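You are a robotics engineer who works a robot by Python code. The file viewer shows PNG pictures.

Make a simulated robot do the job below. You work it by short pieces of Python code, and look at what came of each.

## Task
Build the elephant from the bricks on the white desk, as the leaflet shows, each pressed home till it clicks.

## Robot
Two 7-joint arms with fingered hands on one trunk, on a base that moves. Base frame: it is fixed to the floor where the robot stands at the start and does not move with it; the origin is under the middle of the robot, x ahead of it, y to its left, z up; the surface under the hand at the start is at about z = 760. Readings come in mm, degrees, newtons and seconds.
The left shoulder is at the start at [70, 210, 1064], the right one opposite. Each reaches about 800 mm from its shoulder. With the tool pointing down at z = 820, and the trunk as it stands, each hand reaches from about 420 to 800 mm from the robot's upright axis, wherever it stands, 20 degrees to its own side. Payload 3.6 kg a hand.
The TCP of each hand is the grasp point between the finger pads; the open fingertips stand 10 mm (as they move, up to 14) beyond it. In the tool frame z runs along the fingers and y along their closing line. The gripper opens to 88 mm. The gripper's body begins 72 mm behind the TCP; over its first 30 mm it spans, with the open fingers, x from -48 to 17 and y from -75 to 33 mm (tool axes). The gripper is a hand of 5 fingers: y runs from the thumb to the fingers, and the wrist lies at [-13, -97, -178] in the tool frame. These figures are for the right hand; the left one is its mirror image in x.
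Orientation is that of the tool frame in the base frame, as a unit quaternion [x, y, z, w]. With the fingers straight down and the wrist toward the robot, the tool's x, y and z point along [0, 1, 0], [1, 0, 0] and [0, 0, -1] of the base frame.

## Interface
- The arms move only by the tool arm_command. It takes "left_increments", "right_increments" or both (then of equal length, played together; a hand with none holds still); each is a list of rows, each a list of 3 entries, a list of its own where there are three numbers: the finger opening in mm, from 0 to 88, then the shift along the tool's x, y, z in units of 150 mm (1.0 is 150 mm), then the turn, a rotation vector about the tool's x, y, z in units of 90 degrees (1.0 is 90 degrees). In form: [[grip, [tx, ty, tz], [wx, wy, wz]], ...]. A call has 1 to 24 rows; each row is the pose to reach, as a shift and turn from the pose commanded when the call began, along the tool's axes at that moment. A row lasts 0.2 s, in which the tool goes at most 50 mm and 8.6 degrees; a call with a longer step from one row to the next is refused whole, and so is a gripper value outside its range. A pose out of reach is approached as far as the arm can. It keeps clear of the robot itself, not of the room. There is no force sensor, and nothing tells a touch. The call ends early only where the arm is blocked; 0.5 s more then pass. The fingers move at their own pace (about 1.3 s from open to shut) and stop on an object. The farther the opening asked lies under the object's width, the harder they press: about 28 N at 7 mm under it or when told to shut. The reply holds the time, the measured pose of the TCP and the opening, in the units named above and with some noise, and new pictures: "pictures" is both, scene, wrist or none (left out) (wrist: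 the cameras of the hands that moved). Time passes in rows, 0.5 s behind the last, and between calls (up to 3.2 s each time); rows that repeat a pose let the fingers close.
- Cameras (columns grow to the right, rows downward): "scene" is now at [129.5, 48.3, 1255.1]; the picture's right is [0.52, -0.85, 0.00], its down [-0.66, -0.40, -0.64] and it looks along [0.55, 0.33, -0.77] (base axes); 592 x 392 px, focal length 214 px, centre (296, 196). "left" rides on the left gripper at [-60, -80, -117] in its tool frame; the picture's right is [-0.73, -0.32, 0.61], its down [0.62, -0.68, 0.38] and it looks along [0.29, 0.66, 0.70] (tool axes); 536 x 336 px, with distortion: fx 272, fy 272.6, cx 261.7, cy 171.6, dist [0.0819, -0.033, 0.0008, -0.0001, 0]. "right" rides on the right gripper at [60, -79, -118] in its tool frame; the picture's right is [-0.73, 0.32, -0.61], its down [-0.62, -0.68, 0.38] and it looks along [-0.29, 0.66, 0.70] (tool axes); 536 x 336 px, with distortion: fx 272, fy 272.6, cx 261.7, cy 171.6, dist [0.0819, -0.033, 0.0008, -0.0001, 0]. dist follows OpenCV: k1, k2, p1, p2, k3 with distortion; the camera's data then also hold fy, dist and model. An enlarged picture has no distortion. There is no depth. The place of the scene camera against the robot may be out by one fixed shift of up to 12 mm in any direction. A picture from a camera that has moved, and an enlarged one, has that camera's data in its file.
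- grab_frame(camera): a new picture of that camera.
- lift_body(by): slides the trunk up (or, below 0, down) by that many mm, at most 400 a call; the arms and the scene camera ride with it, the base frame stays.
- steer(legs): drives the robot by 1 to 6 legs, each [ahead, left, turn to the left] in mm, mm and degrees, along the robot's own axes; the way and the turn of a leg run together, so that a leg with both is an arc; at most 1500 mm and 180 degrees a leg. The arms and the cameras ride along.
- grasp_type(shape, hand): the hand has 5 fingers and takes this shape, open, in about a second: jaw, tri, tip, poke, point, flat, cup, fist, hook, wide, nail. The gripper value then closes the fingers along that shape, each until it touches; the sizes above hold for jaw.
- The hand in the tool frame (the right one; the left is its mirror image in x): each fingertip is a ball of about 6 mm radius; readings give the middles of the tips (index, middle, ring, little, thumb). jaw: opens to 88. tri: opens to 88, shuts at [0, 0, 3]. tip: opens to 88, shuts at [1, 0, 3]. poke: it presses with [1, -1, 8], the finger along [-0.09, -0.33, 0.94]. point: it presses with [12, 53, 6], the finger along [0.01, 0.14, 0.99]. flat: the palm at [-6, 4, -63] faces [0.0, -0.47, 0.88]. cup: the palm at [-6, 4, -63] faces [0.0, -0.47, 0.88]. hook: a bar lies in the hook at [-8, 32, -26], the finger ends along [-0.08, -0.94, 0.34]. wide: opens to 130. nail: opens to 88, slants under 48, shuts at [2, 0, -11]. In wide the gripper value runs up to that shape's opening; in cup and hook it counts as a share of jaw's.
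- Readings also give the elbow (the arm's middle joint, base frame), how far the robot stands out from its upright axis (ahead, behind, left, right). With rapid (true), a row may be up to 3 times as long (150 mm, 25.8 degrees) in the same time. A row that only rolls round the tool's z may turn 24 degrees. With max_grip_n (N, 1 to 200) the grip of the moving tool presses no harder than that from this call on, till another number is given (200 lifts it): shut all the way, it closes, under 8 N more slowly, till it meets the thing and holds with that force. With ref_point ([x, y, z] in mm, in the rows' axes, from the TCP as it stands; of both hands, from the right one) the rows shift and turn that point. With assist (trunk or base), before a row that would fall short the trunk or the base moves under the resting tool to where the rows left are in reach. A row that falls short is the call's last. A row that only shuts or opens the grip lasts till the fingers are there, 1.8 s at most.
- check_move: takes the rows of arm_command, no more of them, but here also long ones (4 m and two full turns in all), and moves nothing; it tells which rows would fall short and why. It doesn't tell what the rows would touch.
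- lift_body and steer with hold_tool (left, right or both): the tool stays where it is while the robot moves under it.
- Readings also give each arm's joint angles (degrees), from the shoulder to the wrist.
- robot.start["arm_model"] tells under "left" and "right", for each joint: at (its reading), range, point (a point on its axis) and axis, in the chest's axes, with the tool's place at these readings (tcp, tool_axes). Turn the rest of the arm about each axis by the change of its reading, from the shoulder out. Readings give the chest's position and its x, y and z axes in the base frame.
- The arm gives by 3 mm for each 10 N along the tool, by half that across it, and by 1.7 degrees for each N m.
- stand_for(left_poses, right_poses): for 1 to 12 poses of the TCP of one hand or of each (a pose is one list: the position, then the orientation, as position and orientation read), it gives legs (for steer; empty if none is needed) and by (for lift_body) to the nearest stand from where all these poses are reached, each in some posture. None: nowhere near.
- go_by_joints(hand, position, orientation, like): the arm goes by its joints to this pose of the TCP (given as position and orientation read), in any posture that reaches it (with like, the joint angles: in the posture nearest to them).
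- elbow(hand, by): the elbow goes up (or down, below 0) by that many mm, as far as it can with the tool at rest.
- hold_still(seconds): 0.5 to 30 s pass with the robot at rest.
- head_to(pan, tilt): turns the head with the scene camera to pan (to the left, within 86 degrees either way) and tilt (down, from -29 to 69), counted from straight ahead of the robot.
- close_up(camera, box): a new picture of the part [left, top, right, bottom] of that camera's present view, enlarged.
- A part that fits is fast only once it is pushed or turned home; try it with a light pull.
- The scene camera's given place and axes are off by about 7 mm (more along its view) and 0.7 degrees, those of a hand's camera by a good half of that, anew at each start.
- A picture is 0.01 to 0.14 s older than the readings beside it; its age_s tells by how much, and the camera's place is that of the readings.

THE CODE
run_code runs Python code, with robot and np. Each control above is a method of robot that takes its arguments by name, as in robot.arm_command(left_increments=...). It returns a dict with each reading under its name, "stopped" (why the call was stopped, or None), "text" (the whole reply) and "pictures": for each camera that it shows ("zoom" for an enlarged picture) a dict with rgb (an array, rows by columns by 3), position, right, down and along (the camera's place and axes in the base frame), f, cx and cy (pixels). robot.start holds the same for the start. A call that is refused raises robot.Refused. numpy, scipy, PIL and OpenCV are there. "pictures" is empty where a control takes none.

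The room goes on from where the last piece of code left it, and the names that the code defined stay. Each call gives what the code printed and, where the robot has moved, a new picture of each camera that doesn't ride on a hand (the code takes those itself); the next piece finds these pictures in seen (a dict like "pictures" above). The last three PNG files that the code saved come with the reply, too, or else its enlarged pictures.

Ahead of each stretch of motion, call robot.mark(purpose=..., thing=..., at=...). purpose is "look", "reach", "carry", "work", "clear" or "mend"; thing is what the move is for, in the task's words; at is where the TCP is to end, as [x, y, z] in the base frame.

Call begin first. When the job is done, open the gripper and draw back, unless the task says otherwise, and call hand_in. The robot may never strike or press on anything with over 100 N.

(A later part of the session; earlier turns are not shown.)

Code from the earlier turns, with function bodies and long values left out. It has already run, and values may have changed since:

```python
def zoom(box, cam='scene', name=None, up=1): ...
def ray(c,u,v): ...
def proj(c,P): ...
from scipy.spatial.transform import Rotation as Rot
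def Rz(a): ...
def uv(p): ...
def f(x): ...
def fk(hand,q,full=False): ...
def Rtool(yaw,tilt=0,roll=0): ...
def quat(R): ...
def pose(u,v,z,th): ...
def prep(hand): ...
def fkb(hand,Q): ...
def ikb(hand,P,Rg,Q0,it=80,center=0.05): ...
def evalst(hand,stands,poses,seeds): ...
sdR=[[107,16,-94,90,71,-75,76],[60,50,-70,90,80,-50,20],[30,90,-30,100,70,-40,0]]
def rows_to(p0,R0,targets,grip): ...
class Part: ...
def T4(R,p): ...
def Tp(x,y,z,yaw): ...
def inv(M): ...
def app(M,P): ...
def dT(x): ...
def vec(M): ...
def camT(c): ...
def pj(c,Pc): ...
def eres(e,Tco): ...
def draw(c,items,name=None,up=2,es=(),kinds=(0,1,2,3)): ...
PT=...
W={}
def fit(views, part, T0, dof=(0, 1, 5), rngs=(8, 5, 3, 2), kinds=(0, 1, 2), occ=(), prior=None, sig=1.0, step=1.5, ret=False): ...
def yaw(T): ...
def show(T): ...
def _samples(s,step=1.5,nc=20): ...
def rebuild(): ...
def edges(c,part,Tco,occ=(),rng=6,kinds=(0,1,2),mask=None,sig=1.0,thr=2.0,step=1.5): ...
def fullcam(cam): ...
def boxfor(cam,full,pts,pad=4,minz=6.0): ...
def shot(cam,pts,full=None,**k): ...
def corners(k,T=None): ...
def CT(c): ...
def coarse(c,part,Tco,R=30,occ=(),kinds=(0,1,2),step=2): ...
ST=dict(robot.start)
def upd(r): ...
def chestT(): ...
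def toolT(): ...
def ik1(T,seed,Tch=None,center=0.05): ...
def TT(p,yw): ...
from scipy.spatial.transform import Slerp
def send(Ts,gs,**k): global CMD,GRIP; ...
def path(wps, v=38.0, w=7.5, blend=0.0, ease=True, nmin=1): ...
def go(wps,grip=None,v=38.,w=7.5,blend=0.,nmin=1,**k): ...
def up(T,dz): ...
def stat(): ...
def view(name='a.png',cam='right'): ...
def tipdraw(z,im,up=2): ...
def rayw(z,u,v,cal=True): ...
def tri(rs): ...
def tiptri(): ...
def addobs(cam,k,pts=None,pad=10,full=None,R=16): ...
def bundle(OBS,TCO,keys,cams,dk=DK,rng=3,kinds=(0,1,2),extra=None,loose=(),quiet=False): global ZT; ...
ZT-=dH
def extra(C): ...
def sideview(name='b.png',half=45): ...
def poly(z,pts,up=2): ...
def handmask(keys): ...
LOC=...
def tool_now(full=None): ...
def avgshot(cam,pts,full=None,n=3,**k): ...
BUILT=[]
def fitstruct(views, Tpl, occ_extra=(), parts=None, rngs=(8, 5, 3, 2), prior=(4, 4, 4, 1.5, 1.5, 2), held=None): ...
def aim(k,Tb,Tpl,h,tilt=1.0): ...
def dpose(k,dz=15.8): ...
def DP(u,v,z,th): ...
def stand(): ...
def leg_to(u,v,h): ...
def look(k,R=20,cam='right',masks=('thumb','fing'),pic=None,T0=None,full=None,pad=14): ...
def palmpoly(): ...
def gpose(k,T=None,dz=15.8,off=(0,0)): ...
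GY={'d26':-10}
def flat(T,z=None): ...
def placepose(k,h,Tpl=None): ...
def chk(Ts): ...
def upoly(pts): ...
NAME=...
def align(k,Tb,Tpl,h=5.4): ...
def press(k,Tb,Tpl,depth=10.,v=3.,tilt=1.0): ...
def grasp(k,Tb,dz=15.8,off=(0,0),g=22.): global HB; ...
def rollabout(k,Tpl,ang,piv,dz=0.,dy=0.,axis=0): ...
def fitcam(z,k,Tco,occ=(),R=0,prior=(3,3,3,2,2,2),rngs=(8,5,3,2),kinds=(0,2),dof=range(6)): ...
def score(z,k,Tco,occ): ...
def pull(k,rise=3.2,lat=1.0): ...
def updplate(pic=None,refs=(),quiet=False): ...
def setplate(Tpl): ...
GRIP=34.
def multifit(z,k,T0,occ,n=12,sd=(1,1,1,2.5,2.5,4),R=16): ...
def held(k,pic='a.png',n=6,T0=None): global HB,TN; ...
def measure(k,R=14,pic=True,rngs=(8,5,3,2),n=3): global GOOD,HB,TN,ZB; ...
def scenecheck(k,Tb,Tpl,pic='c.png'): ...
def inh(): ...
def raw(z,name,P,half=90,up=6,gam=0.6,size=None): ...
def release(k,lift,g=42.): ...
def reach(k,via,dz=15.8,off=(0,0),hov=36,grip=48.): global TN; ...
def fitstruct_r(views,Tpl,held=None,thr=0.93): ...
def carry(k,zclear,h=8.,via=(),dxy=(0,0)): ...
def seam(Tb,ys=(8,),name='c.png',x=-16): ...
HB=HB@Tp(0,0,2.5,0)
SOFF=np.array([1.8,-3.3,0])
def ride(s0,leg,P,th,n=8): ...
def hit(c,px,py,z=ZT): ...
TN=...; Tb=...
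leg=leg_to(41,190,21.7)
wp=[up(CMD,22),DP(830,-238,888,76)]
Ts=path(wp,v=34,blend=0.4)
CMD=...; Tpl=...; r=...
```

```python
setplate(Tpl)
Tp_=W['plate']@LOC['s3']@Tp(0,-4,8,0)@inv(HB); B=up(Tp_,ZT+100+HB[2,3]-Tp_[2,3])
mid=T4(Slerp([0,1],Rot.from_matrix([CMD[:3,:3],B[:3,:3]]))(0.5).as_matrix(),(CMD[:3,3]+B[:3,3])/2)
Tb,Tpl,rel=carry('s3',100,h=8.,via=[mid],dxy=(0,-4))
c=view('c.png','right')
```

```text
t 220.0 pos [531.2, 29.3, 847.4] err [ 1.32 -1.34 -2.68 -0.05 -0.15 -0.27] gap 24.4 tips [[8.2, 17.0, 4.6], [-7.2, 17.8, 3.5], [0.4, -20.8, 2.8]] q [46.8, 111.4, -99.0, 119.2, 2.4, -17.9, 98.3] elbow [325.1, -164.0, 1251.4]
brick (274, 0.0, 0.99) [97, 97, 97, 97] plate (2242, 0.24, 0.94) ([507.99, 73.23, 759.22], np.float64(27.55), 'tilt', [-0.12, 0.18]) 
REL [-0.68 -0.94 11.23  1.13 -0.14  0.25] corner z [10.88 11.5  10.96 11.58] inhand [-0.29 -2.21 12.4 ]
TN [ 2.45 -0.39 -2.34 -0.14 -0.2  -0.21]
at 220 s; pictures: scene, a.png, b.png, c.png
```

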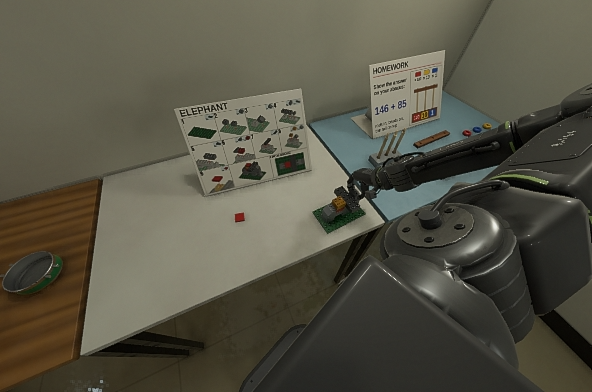

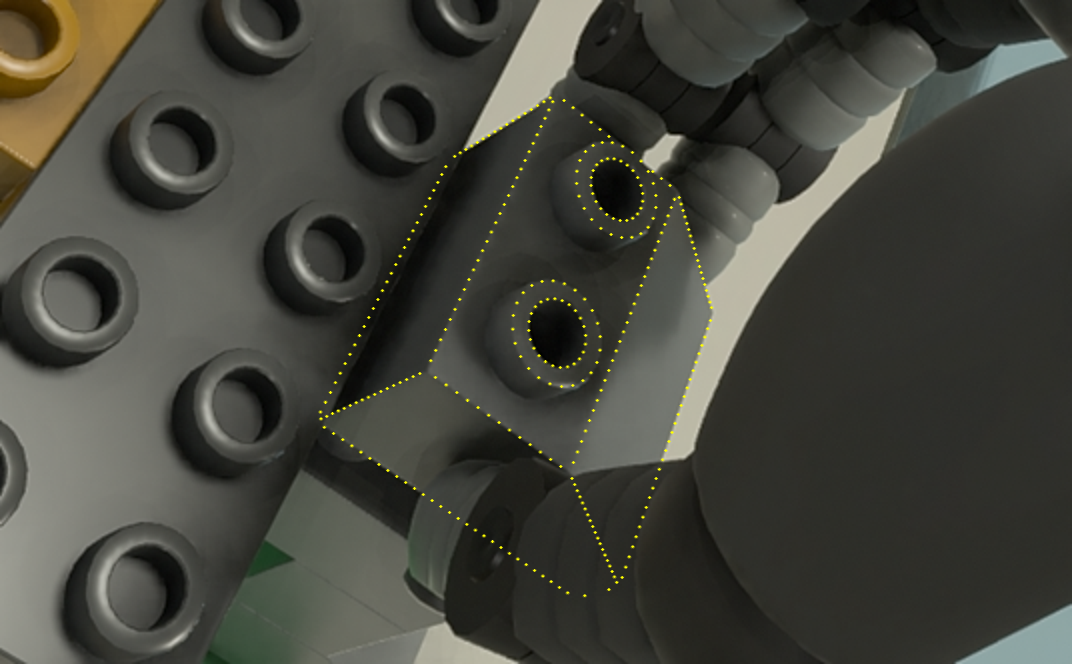

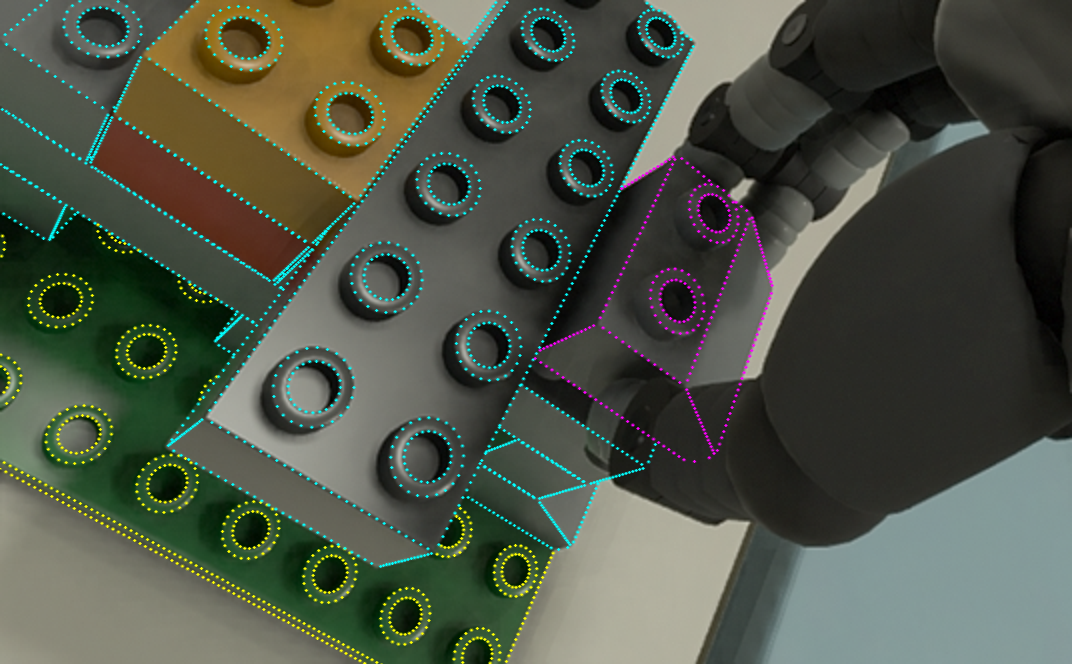

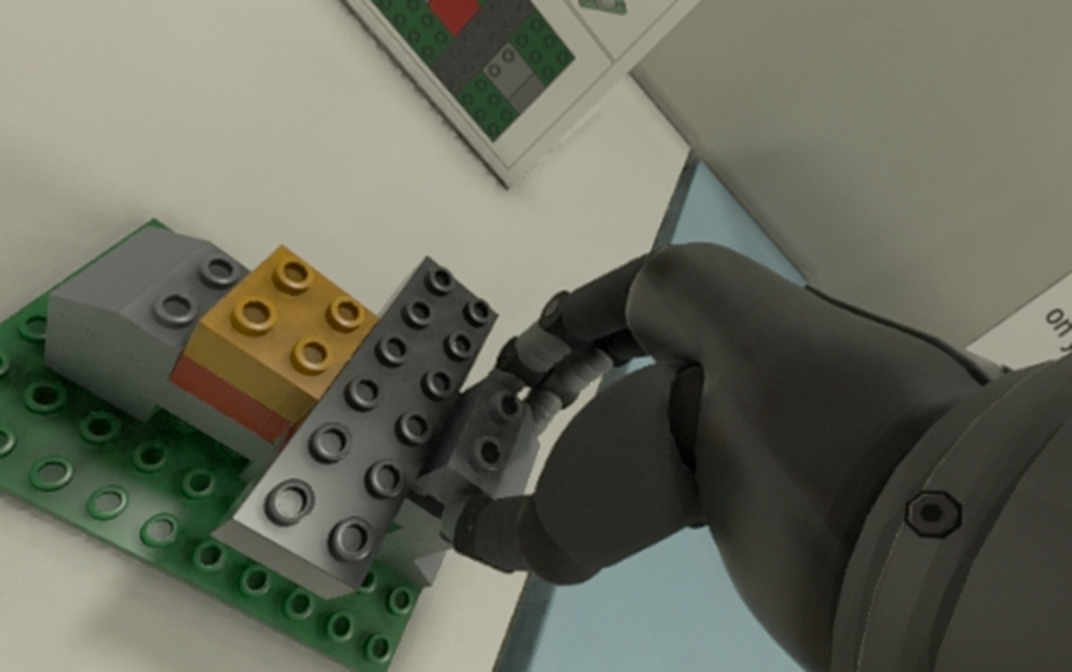

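```python
HBn=HB.copy()
z=ZB; Tc=CT(z)
occ=[handmask(['thumb'])]+[(PT[j],inv(Tc)@Tpl@(np.eye(4) if j=='plate' else LOC[j])) for j in ['plate']+BUILT]
Rn=np.round(HB[:3,:3])
HBf=T4(Rot.from_rotvec(np.radians([1.06,-0.97,-1.03])).as_matrix()@Rn,[-1.2,-1.57,12.96])
for nm,H in (('now',HBn),('free',HBf)):
    T0=inv(Tc)@TN@H
    print(nm,'score',round(score(z,'s3',T0,occ),1),np.round(vec(inv(Tpl@LOC['s3'])@TN@H),2))
    for kinds in ((0,2),(0,1,2)):
        T1,info=fitcam(z,'s3',T0,occ,prior=(3,3,3,5,5,5),rngs=(4,3,2,2),kinds=kinds)
        print('  ',kinds,info,round(score(z,'s3',T1,occ),1),np.round(vec(inv(Tpl@LOC['s3'])@Tc@T1),2),np.round((inv(TN)@Tc@T1)[:3,3],2))
draw(z,[(PT['s3'],inv(Tc)@TN@HBf)],'a.png')
scenecheck('s3',Tb,Tpl,'b.png')
```

```text
now score 97.0 [-0.68 -0.94 11.23  1.13 -0.14  0.25]
   (0, 2) (274, 0.0, 0.99) 97.0 [-0.69 -0.94 11.24  1.13 -0.14  0.25] [-0.29 -2.22 12.39]
   (0, 1, 2) (280, 0.0, 0.99) 97.1 [-0.64 -0.96 11.19  1.13 -0.17  0.26] [-0.31 -2.17 12.44]
free score 33.5 [-4.000e-02 -1.850e+00  1.067e+01  1.000e-02 -1.200e-01  2.400e-01]
   (0, 2) (274, 0.04, 0.99) 97.1 [-0.64 -0.97 11.19  1.12 -0.16  0.26] [-0.31 -2.17 12.44]
   (0, 1, 2) (280, 0.04, 0.99) 97.1 [-0.63 -0.97 11.17  1.12 -0.17  0.26] [-0.32 -2.16 12.46]
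scene ([509.94, 70.14, 759.08], np.float64(27.55), 'tilt', [-0.05, 0.09]) (1779, 0.17, 0.97)
at 220 s; pictures: a.png, b.png
```

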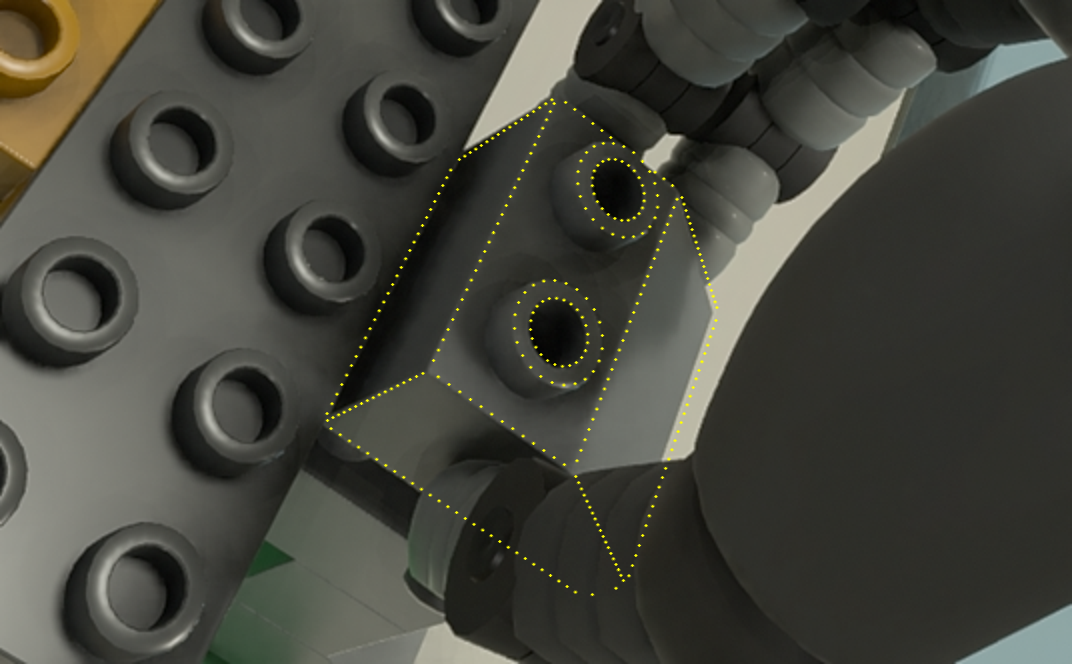

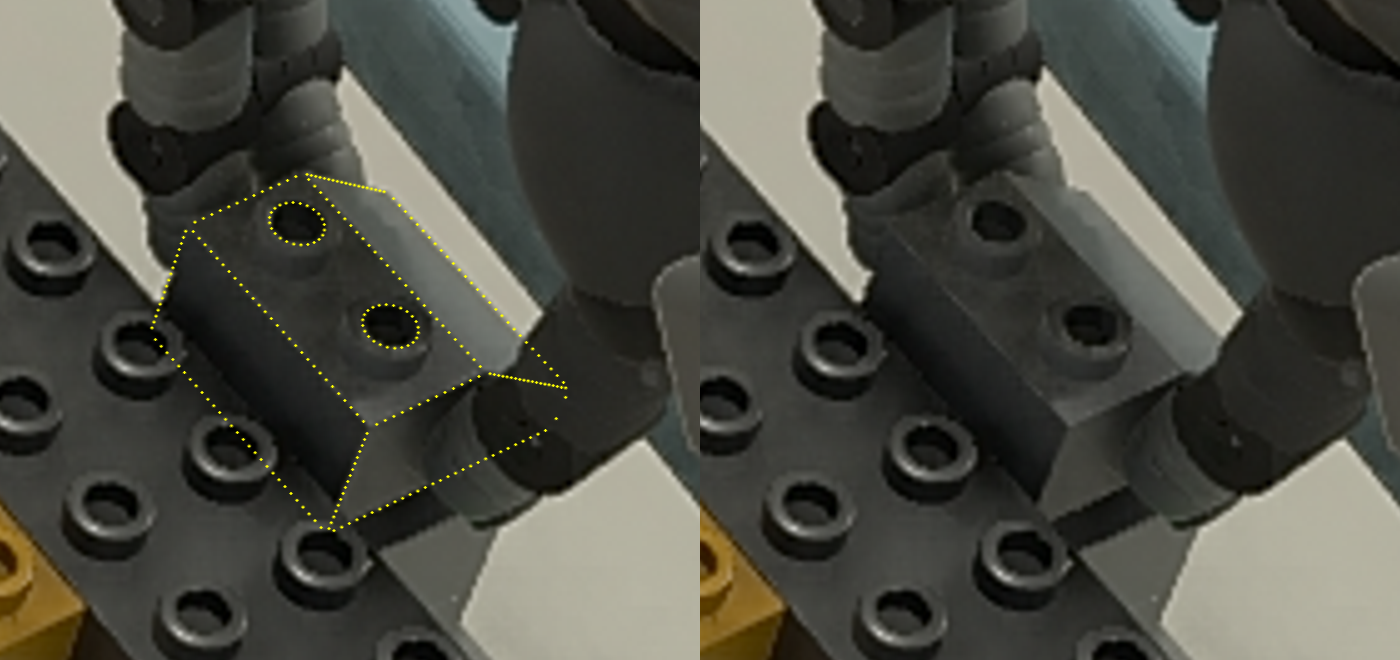

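```python
Tb,Tpl,rel=align('s3',Tb,Tpl,h=5.4); stat()
scenecheck('s3',Tb,Tpl,'c.png')
```

```text
brick (264, 0.0, 0.98) [95, 95, 95, 95, 95, 13] plate (2175, 0.27, 0.93) ([506.95, 72.59, 759.19], np.float64(27.56), 'tilt', [-0.15, 0.19]) 
REL [ 0.02  0.64  5.83  0.45 -0.08 -0.11] corner z [5.68 5.93 5.72 5.97] inhand [-1.000e-02 -2.450e+00  1.197e+01]
TN [ 2.68 -1.39 -2.35 -0.22  0.03 -0.05]
t 220.9 pos [531.8, 33.2, 841.2] err [ 3.37  0.23 -2.28 -0.11 -0.01 -0.19] gap 24.4 tips [[8.2, 17.0, 4.6], [-7.2, 17.8, 3.5], [0.4, -20.8, 2.8]] q [47.3, 110.3, -99.8, 119.2, 1.8, -20.0, 98.6] elbow [328.7, -163.8, 1246.5]
scene ([509.87, 70.21, 759.07], np.float64(27.55), 'tilt', [-0.05, 0.07]) (1756, 0.17, 0.97)
at 221 s; pictures: scene, b.png, c.png
```

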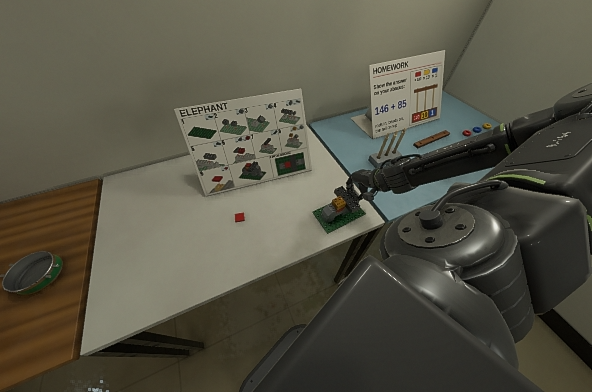

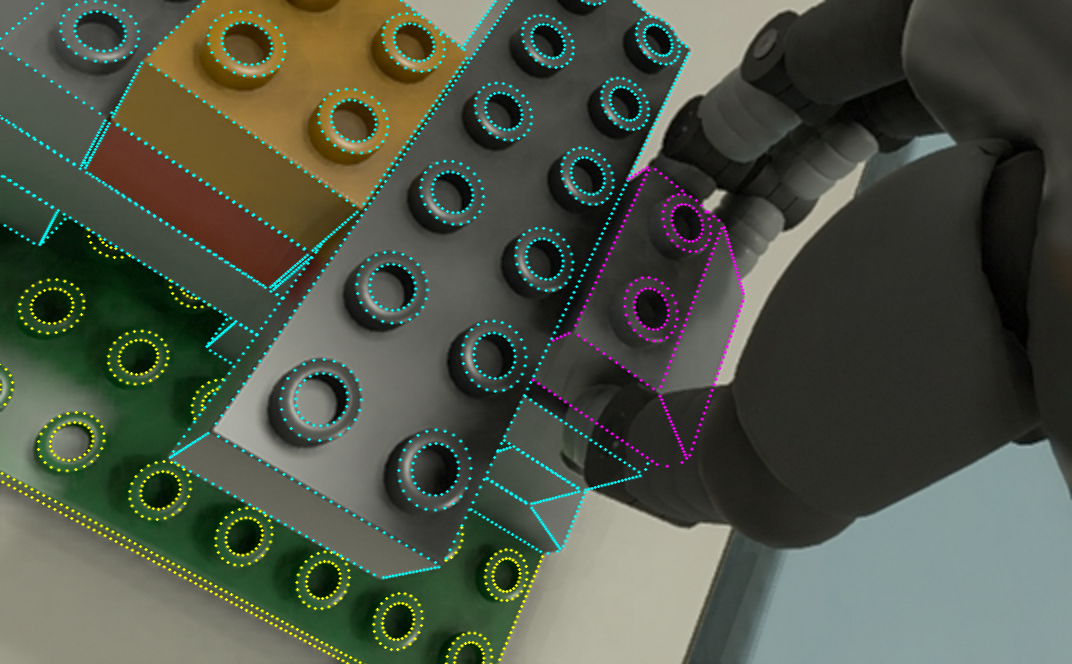

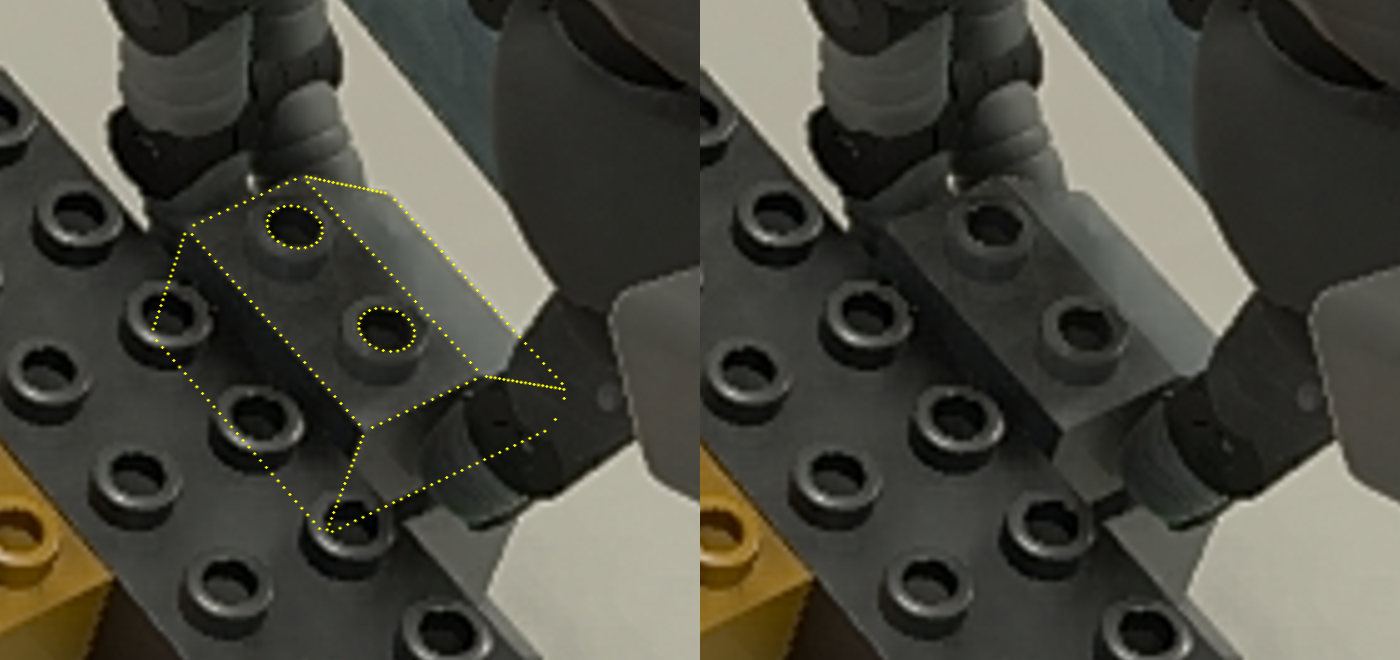

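```python
if GOOD and np.abs(rel[:2]).max()<1 and abs(rel[5])<1.8:
    Tb,Tpl,rel=press('s3',Tb,Tpl,depth=10.5,tilt=0.8)
    scenecheck('s3',Tb,Tpl,'a.png')
    seam(Tb,ys=(8,),name='c.png')
```

```text
t 223.2 pos [530.9, 31.7, 833.4] err [  2.92  -1.11 -10.83  -0.74  -0.37   0.17] gap 25.4 tips [[7.2, 17.8, 2.6], [-6.7, 18.4, 2.9], [-1.1, -19.9, 1.5]] q [49.6, 108.8, -103.0, 118.1, -1.5, -21.1, 100.7] elbow [332.3, -163.2, 1236.6]
brick (252, 0.0, 0.99) [87, 87, 87, 87, 87, 87] plate (2165, 0.26, 0.92) ([508.28, 71.77, 758.94], np.float64(27.54), 'tilt', [-0.18, 0.16]) 
REL [ 0.53 -0.03 -0.42  0.3  -0.48  0.36] corner z [-0.64 -0.47 -0.37 -0.21] inhand [-1.25 -1.09  9.88]
defl [  2.52  -1.36 -10.04  -0.77  -0.4    0.07]
scene ([510.21, 69.83, 759.14], np.float64(27.57), 'tilt', [-0.04, 0.05]) (1757, 0.19, 0.96)
at 223 s; pictures: scene, b.png, a.png, c.png
```

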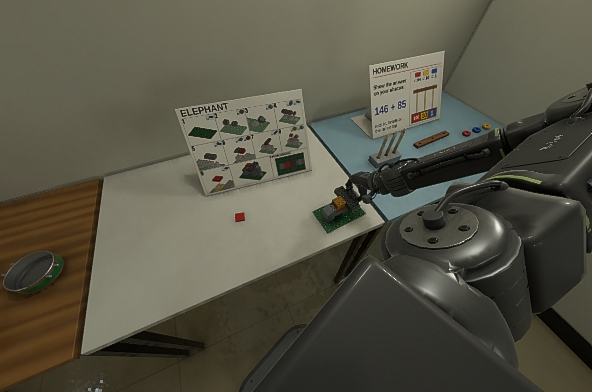

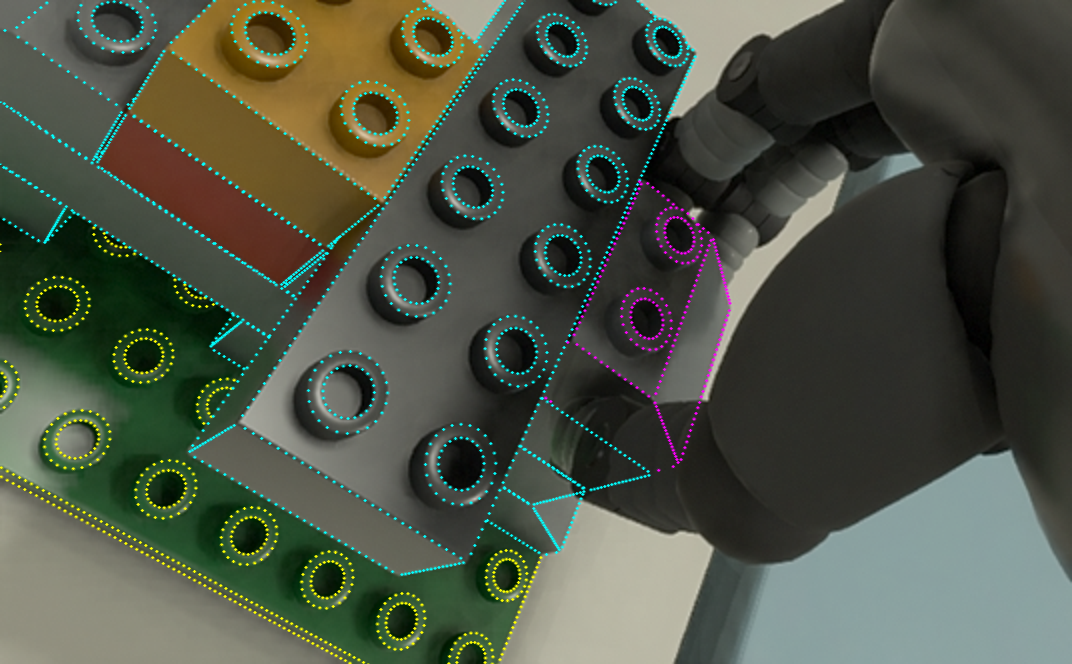

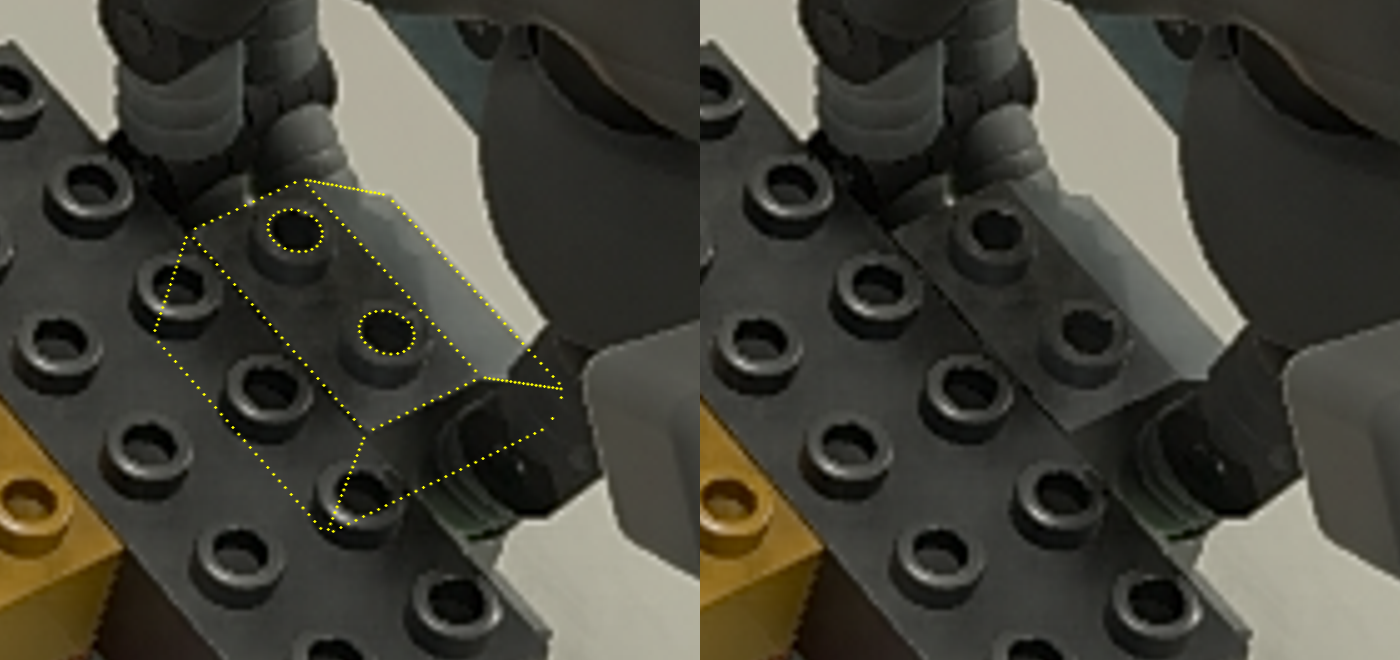

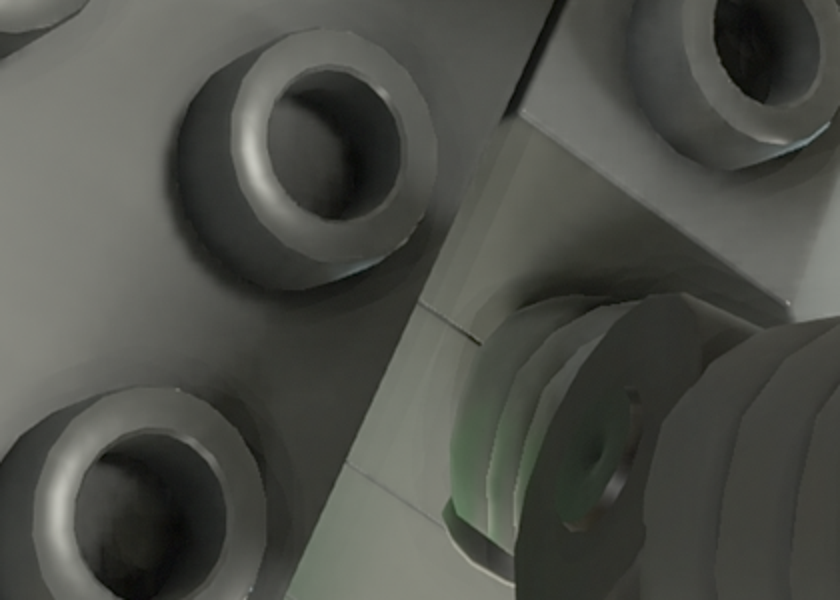

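```python
def pull2(k,OFF,rise=3.8):
    d=TN[:3,3]-CMD[:3,3]-CMD[:3,:3]@np.array(OFF)
    T=CMD.copy(); T[:3,3]+=d; T2=up(T,rise)
    go([T2],v=6)
    Tb,Tpl,rel=measure(k,R=10,pic=True)
    lift=(Tpl@LOC[k])[2,3]-(ZT+LOC[k][2,3]); print('plate lifted under the brick by',round(lift,2),'defl',np.round(vec(inv(CMD)@TN),2))
    return Tb,Tpl,rel,lift
Tb,Tpl,rel,lift=pull2('s3',(2.6,-1.0,-2.3),rise=4.2)
seam(Tb,ys=(8,),name='c.png')
scenecheck('s3',Tb,Tpl,'a.png')
```

```text
brick (254, 0.0, 1.0) [89, 89, 89, 89, 89, 89] plate (2181, 0.26, 0.92) ([508.14, 71.58, 760.8], np.float64(27.92), 'tilt', [-0.63, 0.86]) 
REL [ 0.44 -0.   -0.42  0.34 -0.35  0.21] corner z [-0.61 -0.42 -0.42 -0.23] inhand [-0.84 -2.   11.72]
plate lifted under the brick by 1.96 defl [ 3.05 -0.19 -2.49 -0.5  -0.3   0.05]
scene ([509.76, 68.47, 760.26], np.float64(27.93), 'tilt', [-0.43, 0.79]) (1760, 0.17, 0.96)
at 225 s; pictures: scene, b.png, c.png, a.png
```

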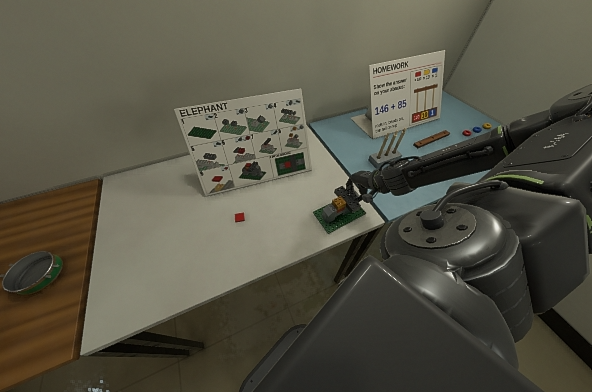

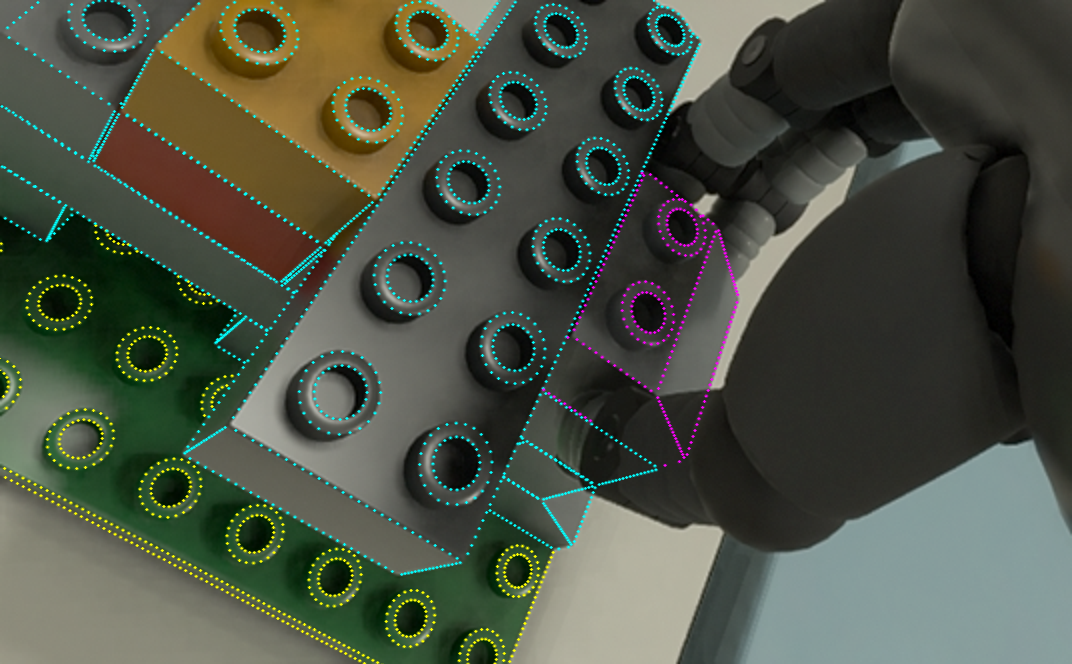

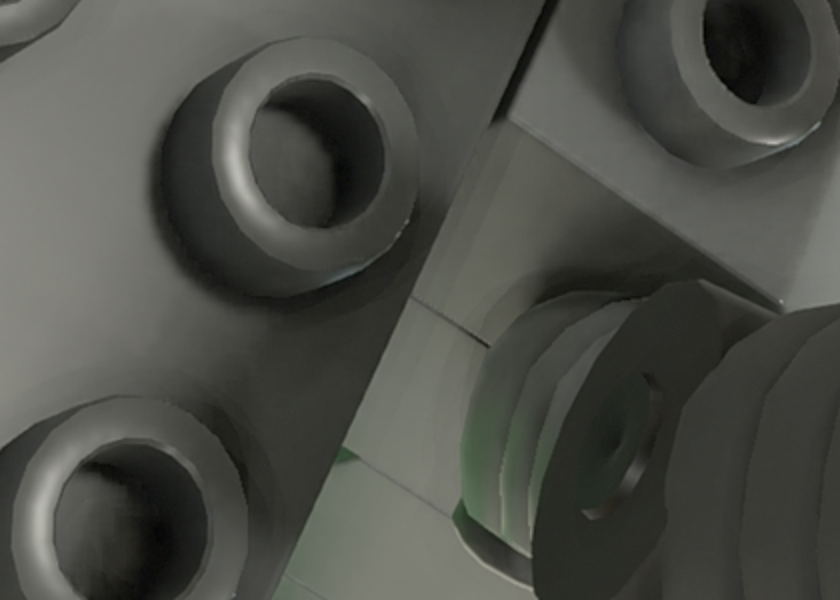

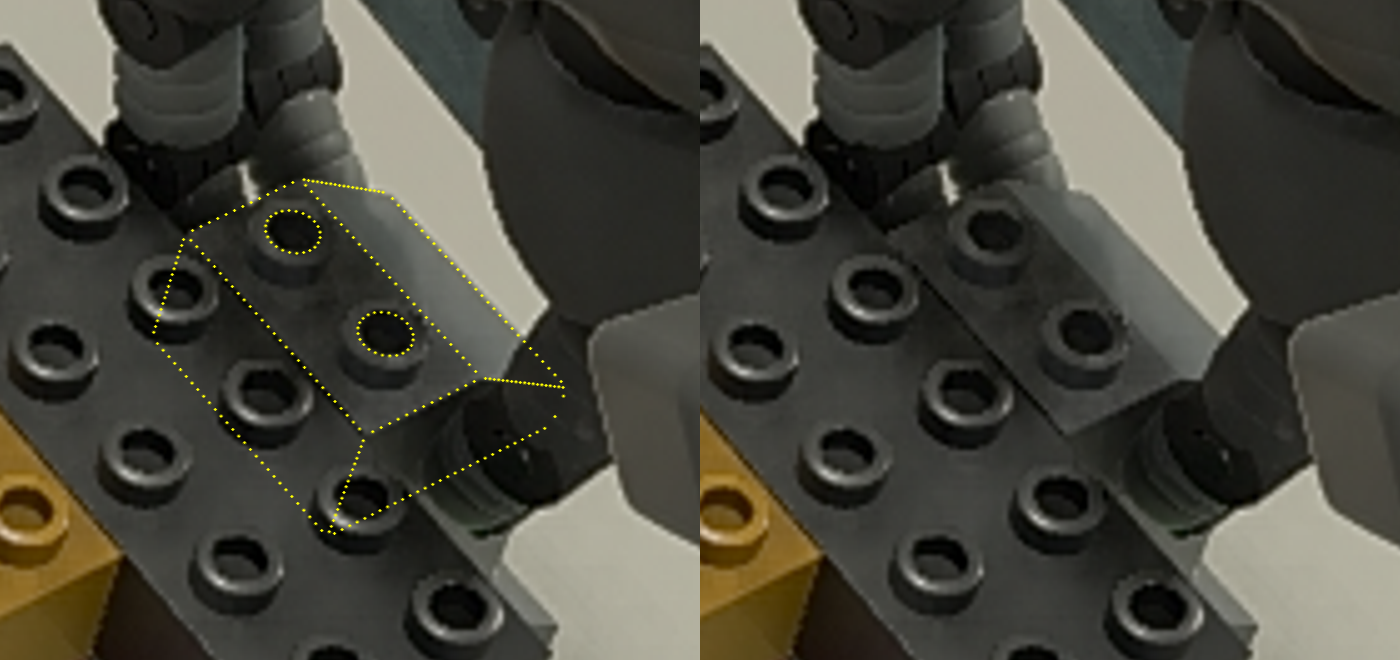

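```python
release('s3',lift-0.2); stat()
GY['tile']=60
print(dpose('tile'), (yaw(W['tile'])-22.5))
```

```text
t 226.5 pos [531.2, 30.3, 833.5] err [ 1.63 -1.14 -0.75 -0.21 -0.16  0.01] gap 42.3 tips [[6.8, 26.6, 2.9], [-7.0, 25.8, 2.8], [0.2, -28.0, 2.4]] q [48.7, 109.4, -101.8, 118.7, -0.2, -21.0, 99.7] elbow [332.4, -161.8, 1242.3]
(np.float64(616.2195728964008), np.float64(194.74660925363432), np.float64(775.5061960931097), np.float64(78.8250263184795)) 78.82502631847952
at 227 s; pictures: scene
```

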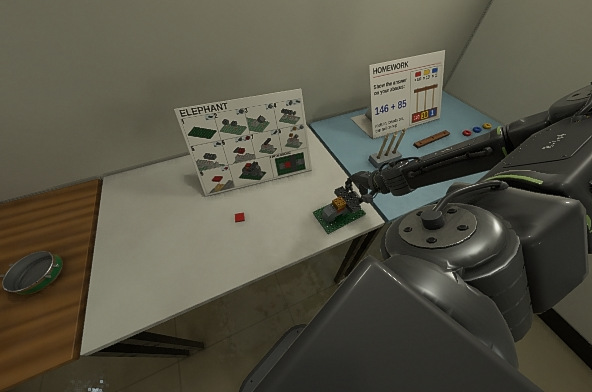

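```python
q0=ST['right_joint angles']; st=tuple(stand())+(ST['chest position'][2],)
poses=[(616,195,769,th) for th in (-11.2,78.8)]+[(616,195,805,th) for th in (-11.2,78.8)]
m,Q,E=evalst('right',[st],poses,[q0]); print(np.round(m,1)); print(np.round(Q[0])); print(np.round(E[0]))
m,Q,E=evalst('right',[st],poses,sdR); print(np.round(m,1)); print(np.round(Q[0]))
for th in (-11.2,78.8):
    G=DP(616,195,769,th); wp=[up(CMD,45),DP(520,-60,880,5+(th-5)*0.3),up(G,40),G]
    print(th,chk(wp))
z=avgshot('scene',corners('tile'),n=5,pad=6); Tc=CT(z)
Tco,info=fitcam(z,'tile',inv(Tc)@T4(np.eye(3),SOFF)@W['tile'],R=16,kinds=(0,1),prior=(5,5,1,.3,.3,3)); print(info,show(Tc@Tco))
im=draw(z,[(PT['tile'],Tco)],'a.png',up=2); raw(z,'b.png',W['tile'][:3,3],half=60,up=6);
```

```text
[[13.8 48.1 12.6 45.9]]
[[  77.   35. -120.   94.   34.  -67.  120.]
 [  58.   48.  -88.   80.   97.  -33.  -39.]
 [  85.   36. -124.   99.   39.  -68.  120.]
 [  63.   51.  -89.   85.   95.  -35.  -34.]]
[[ 324. -366.  -72.]
 [ 259. -422. -119.]
 [ 328. -372.  -41.]
 [ 258. -433.  -98.]]
[[13.8 48.1 12.6 46.2]]
[[  77.   35. -120.   94.   34.  -67.  120.]
 [  58.   48.  -88.   80.   97.  -33.  -39.]
 [  85.   36. -124.   99.   39.  -68.  120.]
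 [  63.   51.  -90.   85.   95.  -35.  -34.]]
-11.2 True
78.8 True
(270, 0.03, 0.93) ([496.21, 412.92, 759.77], np.float64(101.44), 'tilt', [0.02, -0.06])
at 227 s; pictures: scene, a.png, b.png
```

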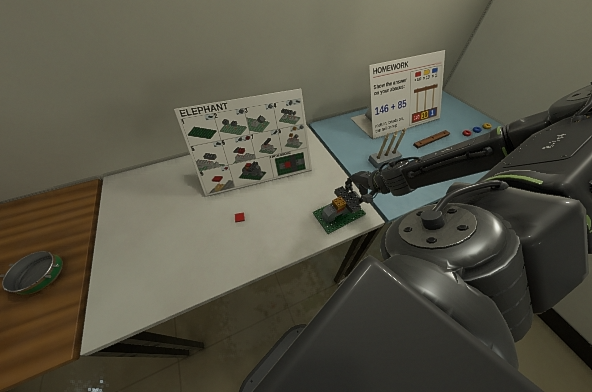

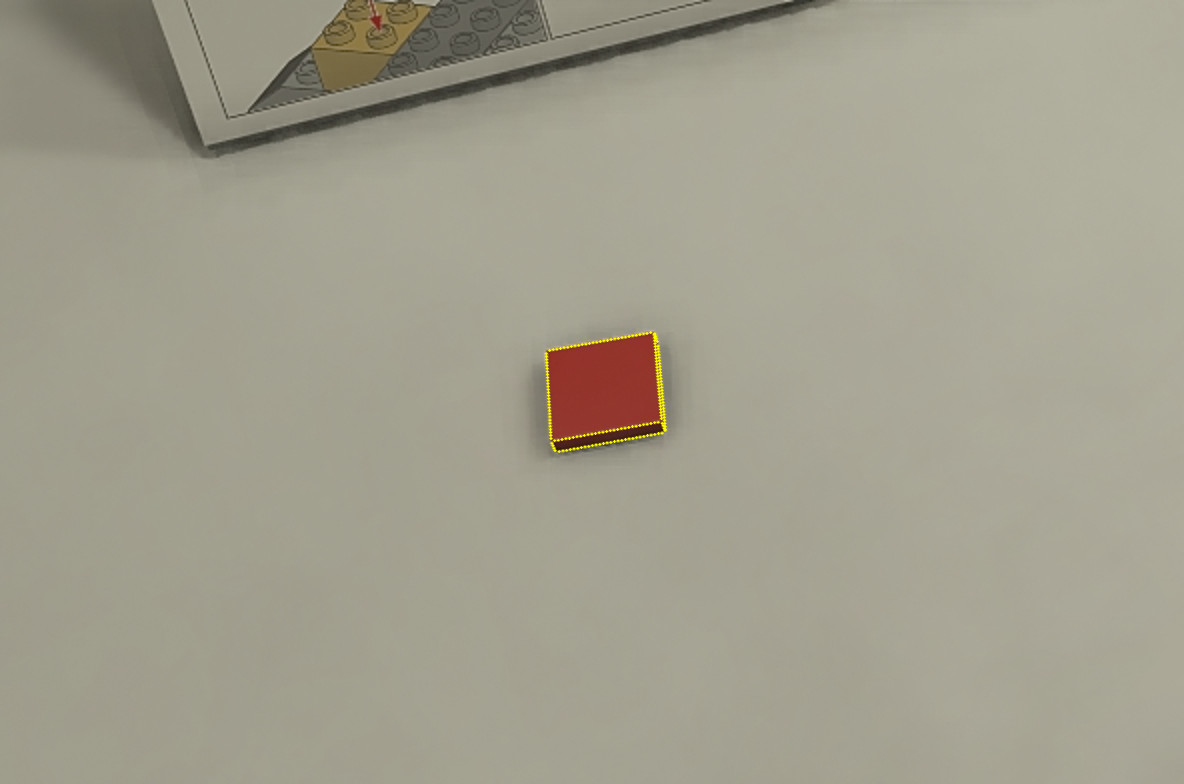

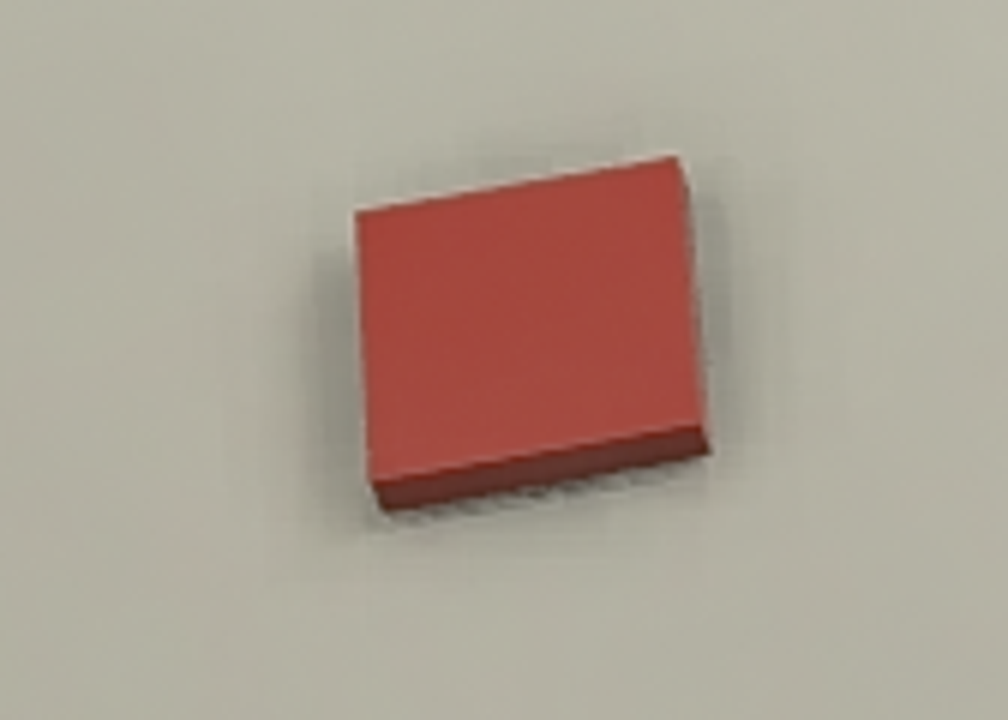

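```python
Ts_=Tc@Tco
W['tile']=Tp(Ts_[0,3]-SOFF[0],Ts_[1,3]-SOFF[1],ZT,yaw(Ts_)-90)
G=gpose('tile',None,9.3); print(show(G),(yaw(G)-90-22.5))
robot.mark(purpose='reach',thing=NAME['tile'],at=G[:3,3].tolist())
away=-CMD[:3,0]*1.0
p1=up(CMD,6); p1[:3,3]+=away; p2=up(CMD,18); p2[:3,3]+=2*away
v1=up(CMD,48); v1[:3,3]+=2*away
v2=DP(545,-10,880,-3)
wp=[v1,v2,up(G,50),up(G,30)]
if chk([p1,p2]+wp+[G]):
    c0=CMD; CMD=p2; Ts=path(wp,v=38,blend=0.4); CMD=c0
    print([(uv(T[:3,3]).tolist()) for T in Ts])
    send([p1,p2]+Ts,[GRIP,GRIP]+[46.]*len(Ts)); stat()
    full=fullcam('right'); TN=tool_now(full); print('TN',np.round(vec(inv(CMD)@TN),2))
    z=avgshot('right',corners('tile'),full,pad=14,n=3); Tc=CT(z)
    Tco,info=fitcam(z,'tile',inv(Tc)@W['tile'],[handmask(['fing'])],R=24,prior=(5,5,5,1,1,3),kinds=(0,1)); Tb=Tc@Tco
    print(info,show(Tb),np.round(vec(inv(TN)@Tb),2)); draw(z,[(PT['tile'],Tco)],'a.png')
    Tpl=updplate('b.png'); setplate(Tpl)
    c=view('c.png','right')
```

```text
([494.41, 416.22, 769.01], np.float64(101.44), 'tilt', [0.0, 0.0]) -11.064482663294655
[[504.0, -177.0, 867.0], [510.0, -155.0, 880.0], [518.0, -121.0, 881.0], [527.0, -86.0, 880.0], [535.0, -51.0, 880.0], [544.0, -16.0, 879.0], [554.0, 17.0, 872.0], [566.0, 50.0, 862.0], [577.0, 83.0, 852.0], [588.0, 115.0, 843.0], [600.0, 148.0, 833.0], [611.0, 180.0, 822.0], [615.0, 193.0, 808.0], [616.0, 195.0, 799.0]]
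t 231.0 pos [492.0, 418.0, 800.8] err [ 2.23 -2.01 -1.79 -0.02  0.16  0.15] gap 45.4 tips [[6.9, 28.4, 2.8], [-7.1, 28.9, 2.4], [0.1, -30.0, 2.6]] q [66.0, 41.5, -99.1, 99.7, 28.6, -77.3, 107.8] elbow [456.6, 120.0, 1092.6]
TN [ 2.59 -2.62 -1.48 -0.36  0.1   0.06]
(250, 0.03, 0.98) ([494.21, 416.42, 759.66], np.float64(11.24), 'tilt', [-0.19, 0.11]) [ -2.41   2.22  40.84 127.11 127.4    0.48]
plate by scene (8, 0) ([508.96, 69.23, 759.12], np.float64(28.0), 'tilt', [-0.05, 0.03]) (1808, 0.18, 0.96)
at 231 s; pictures: scene, a.png, b.png, c.png
```

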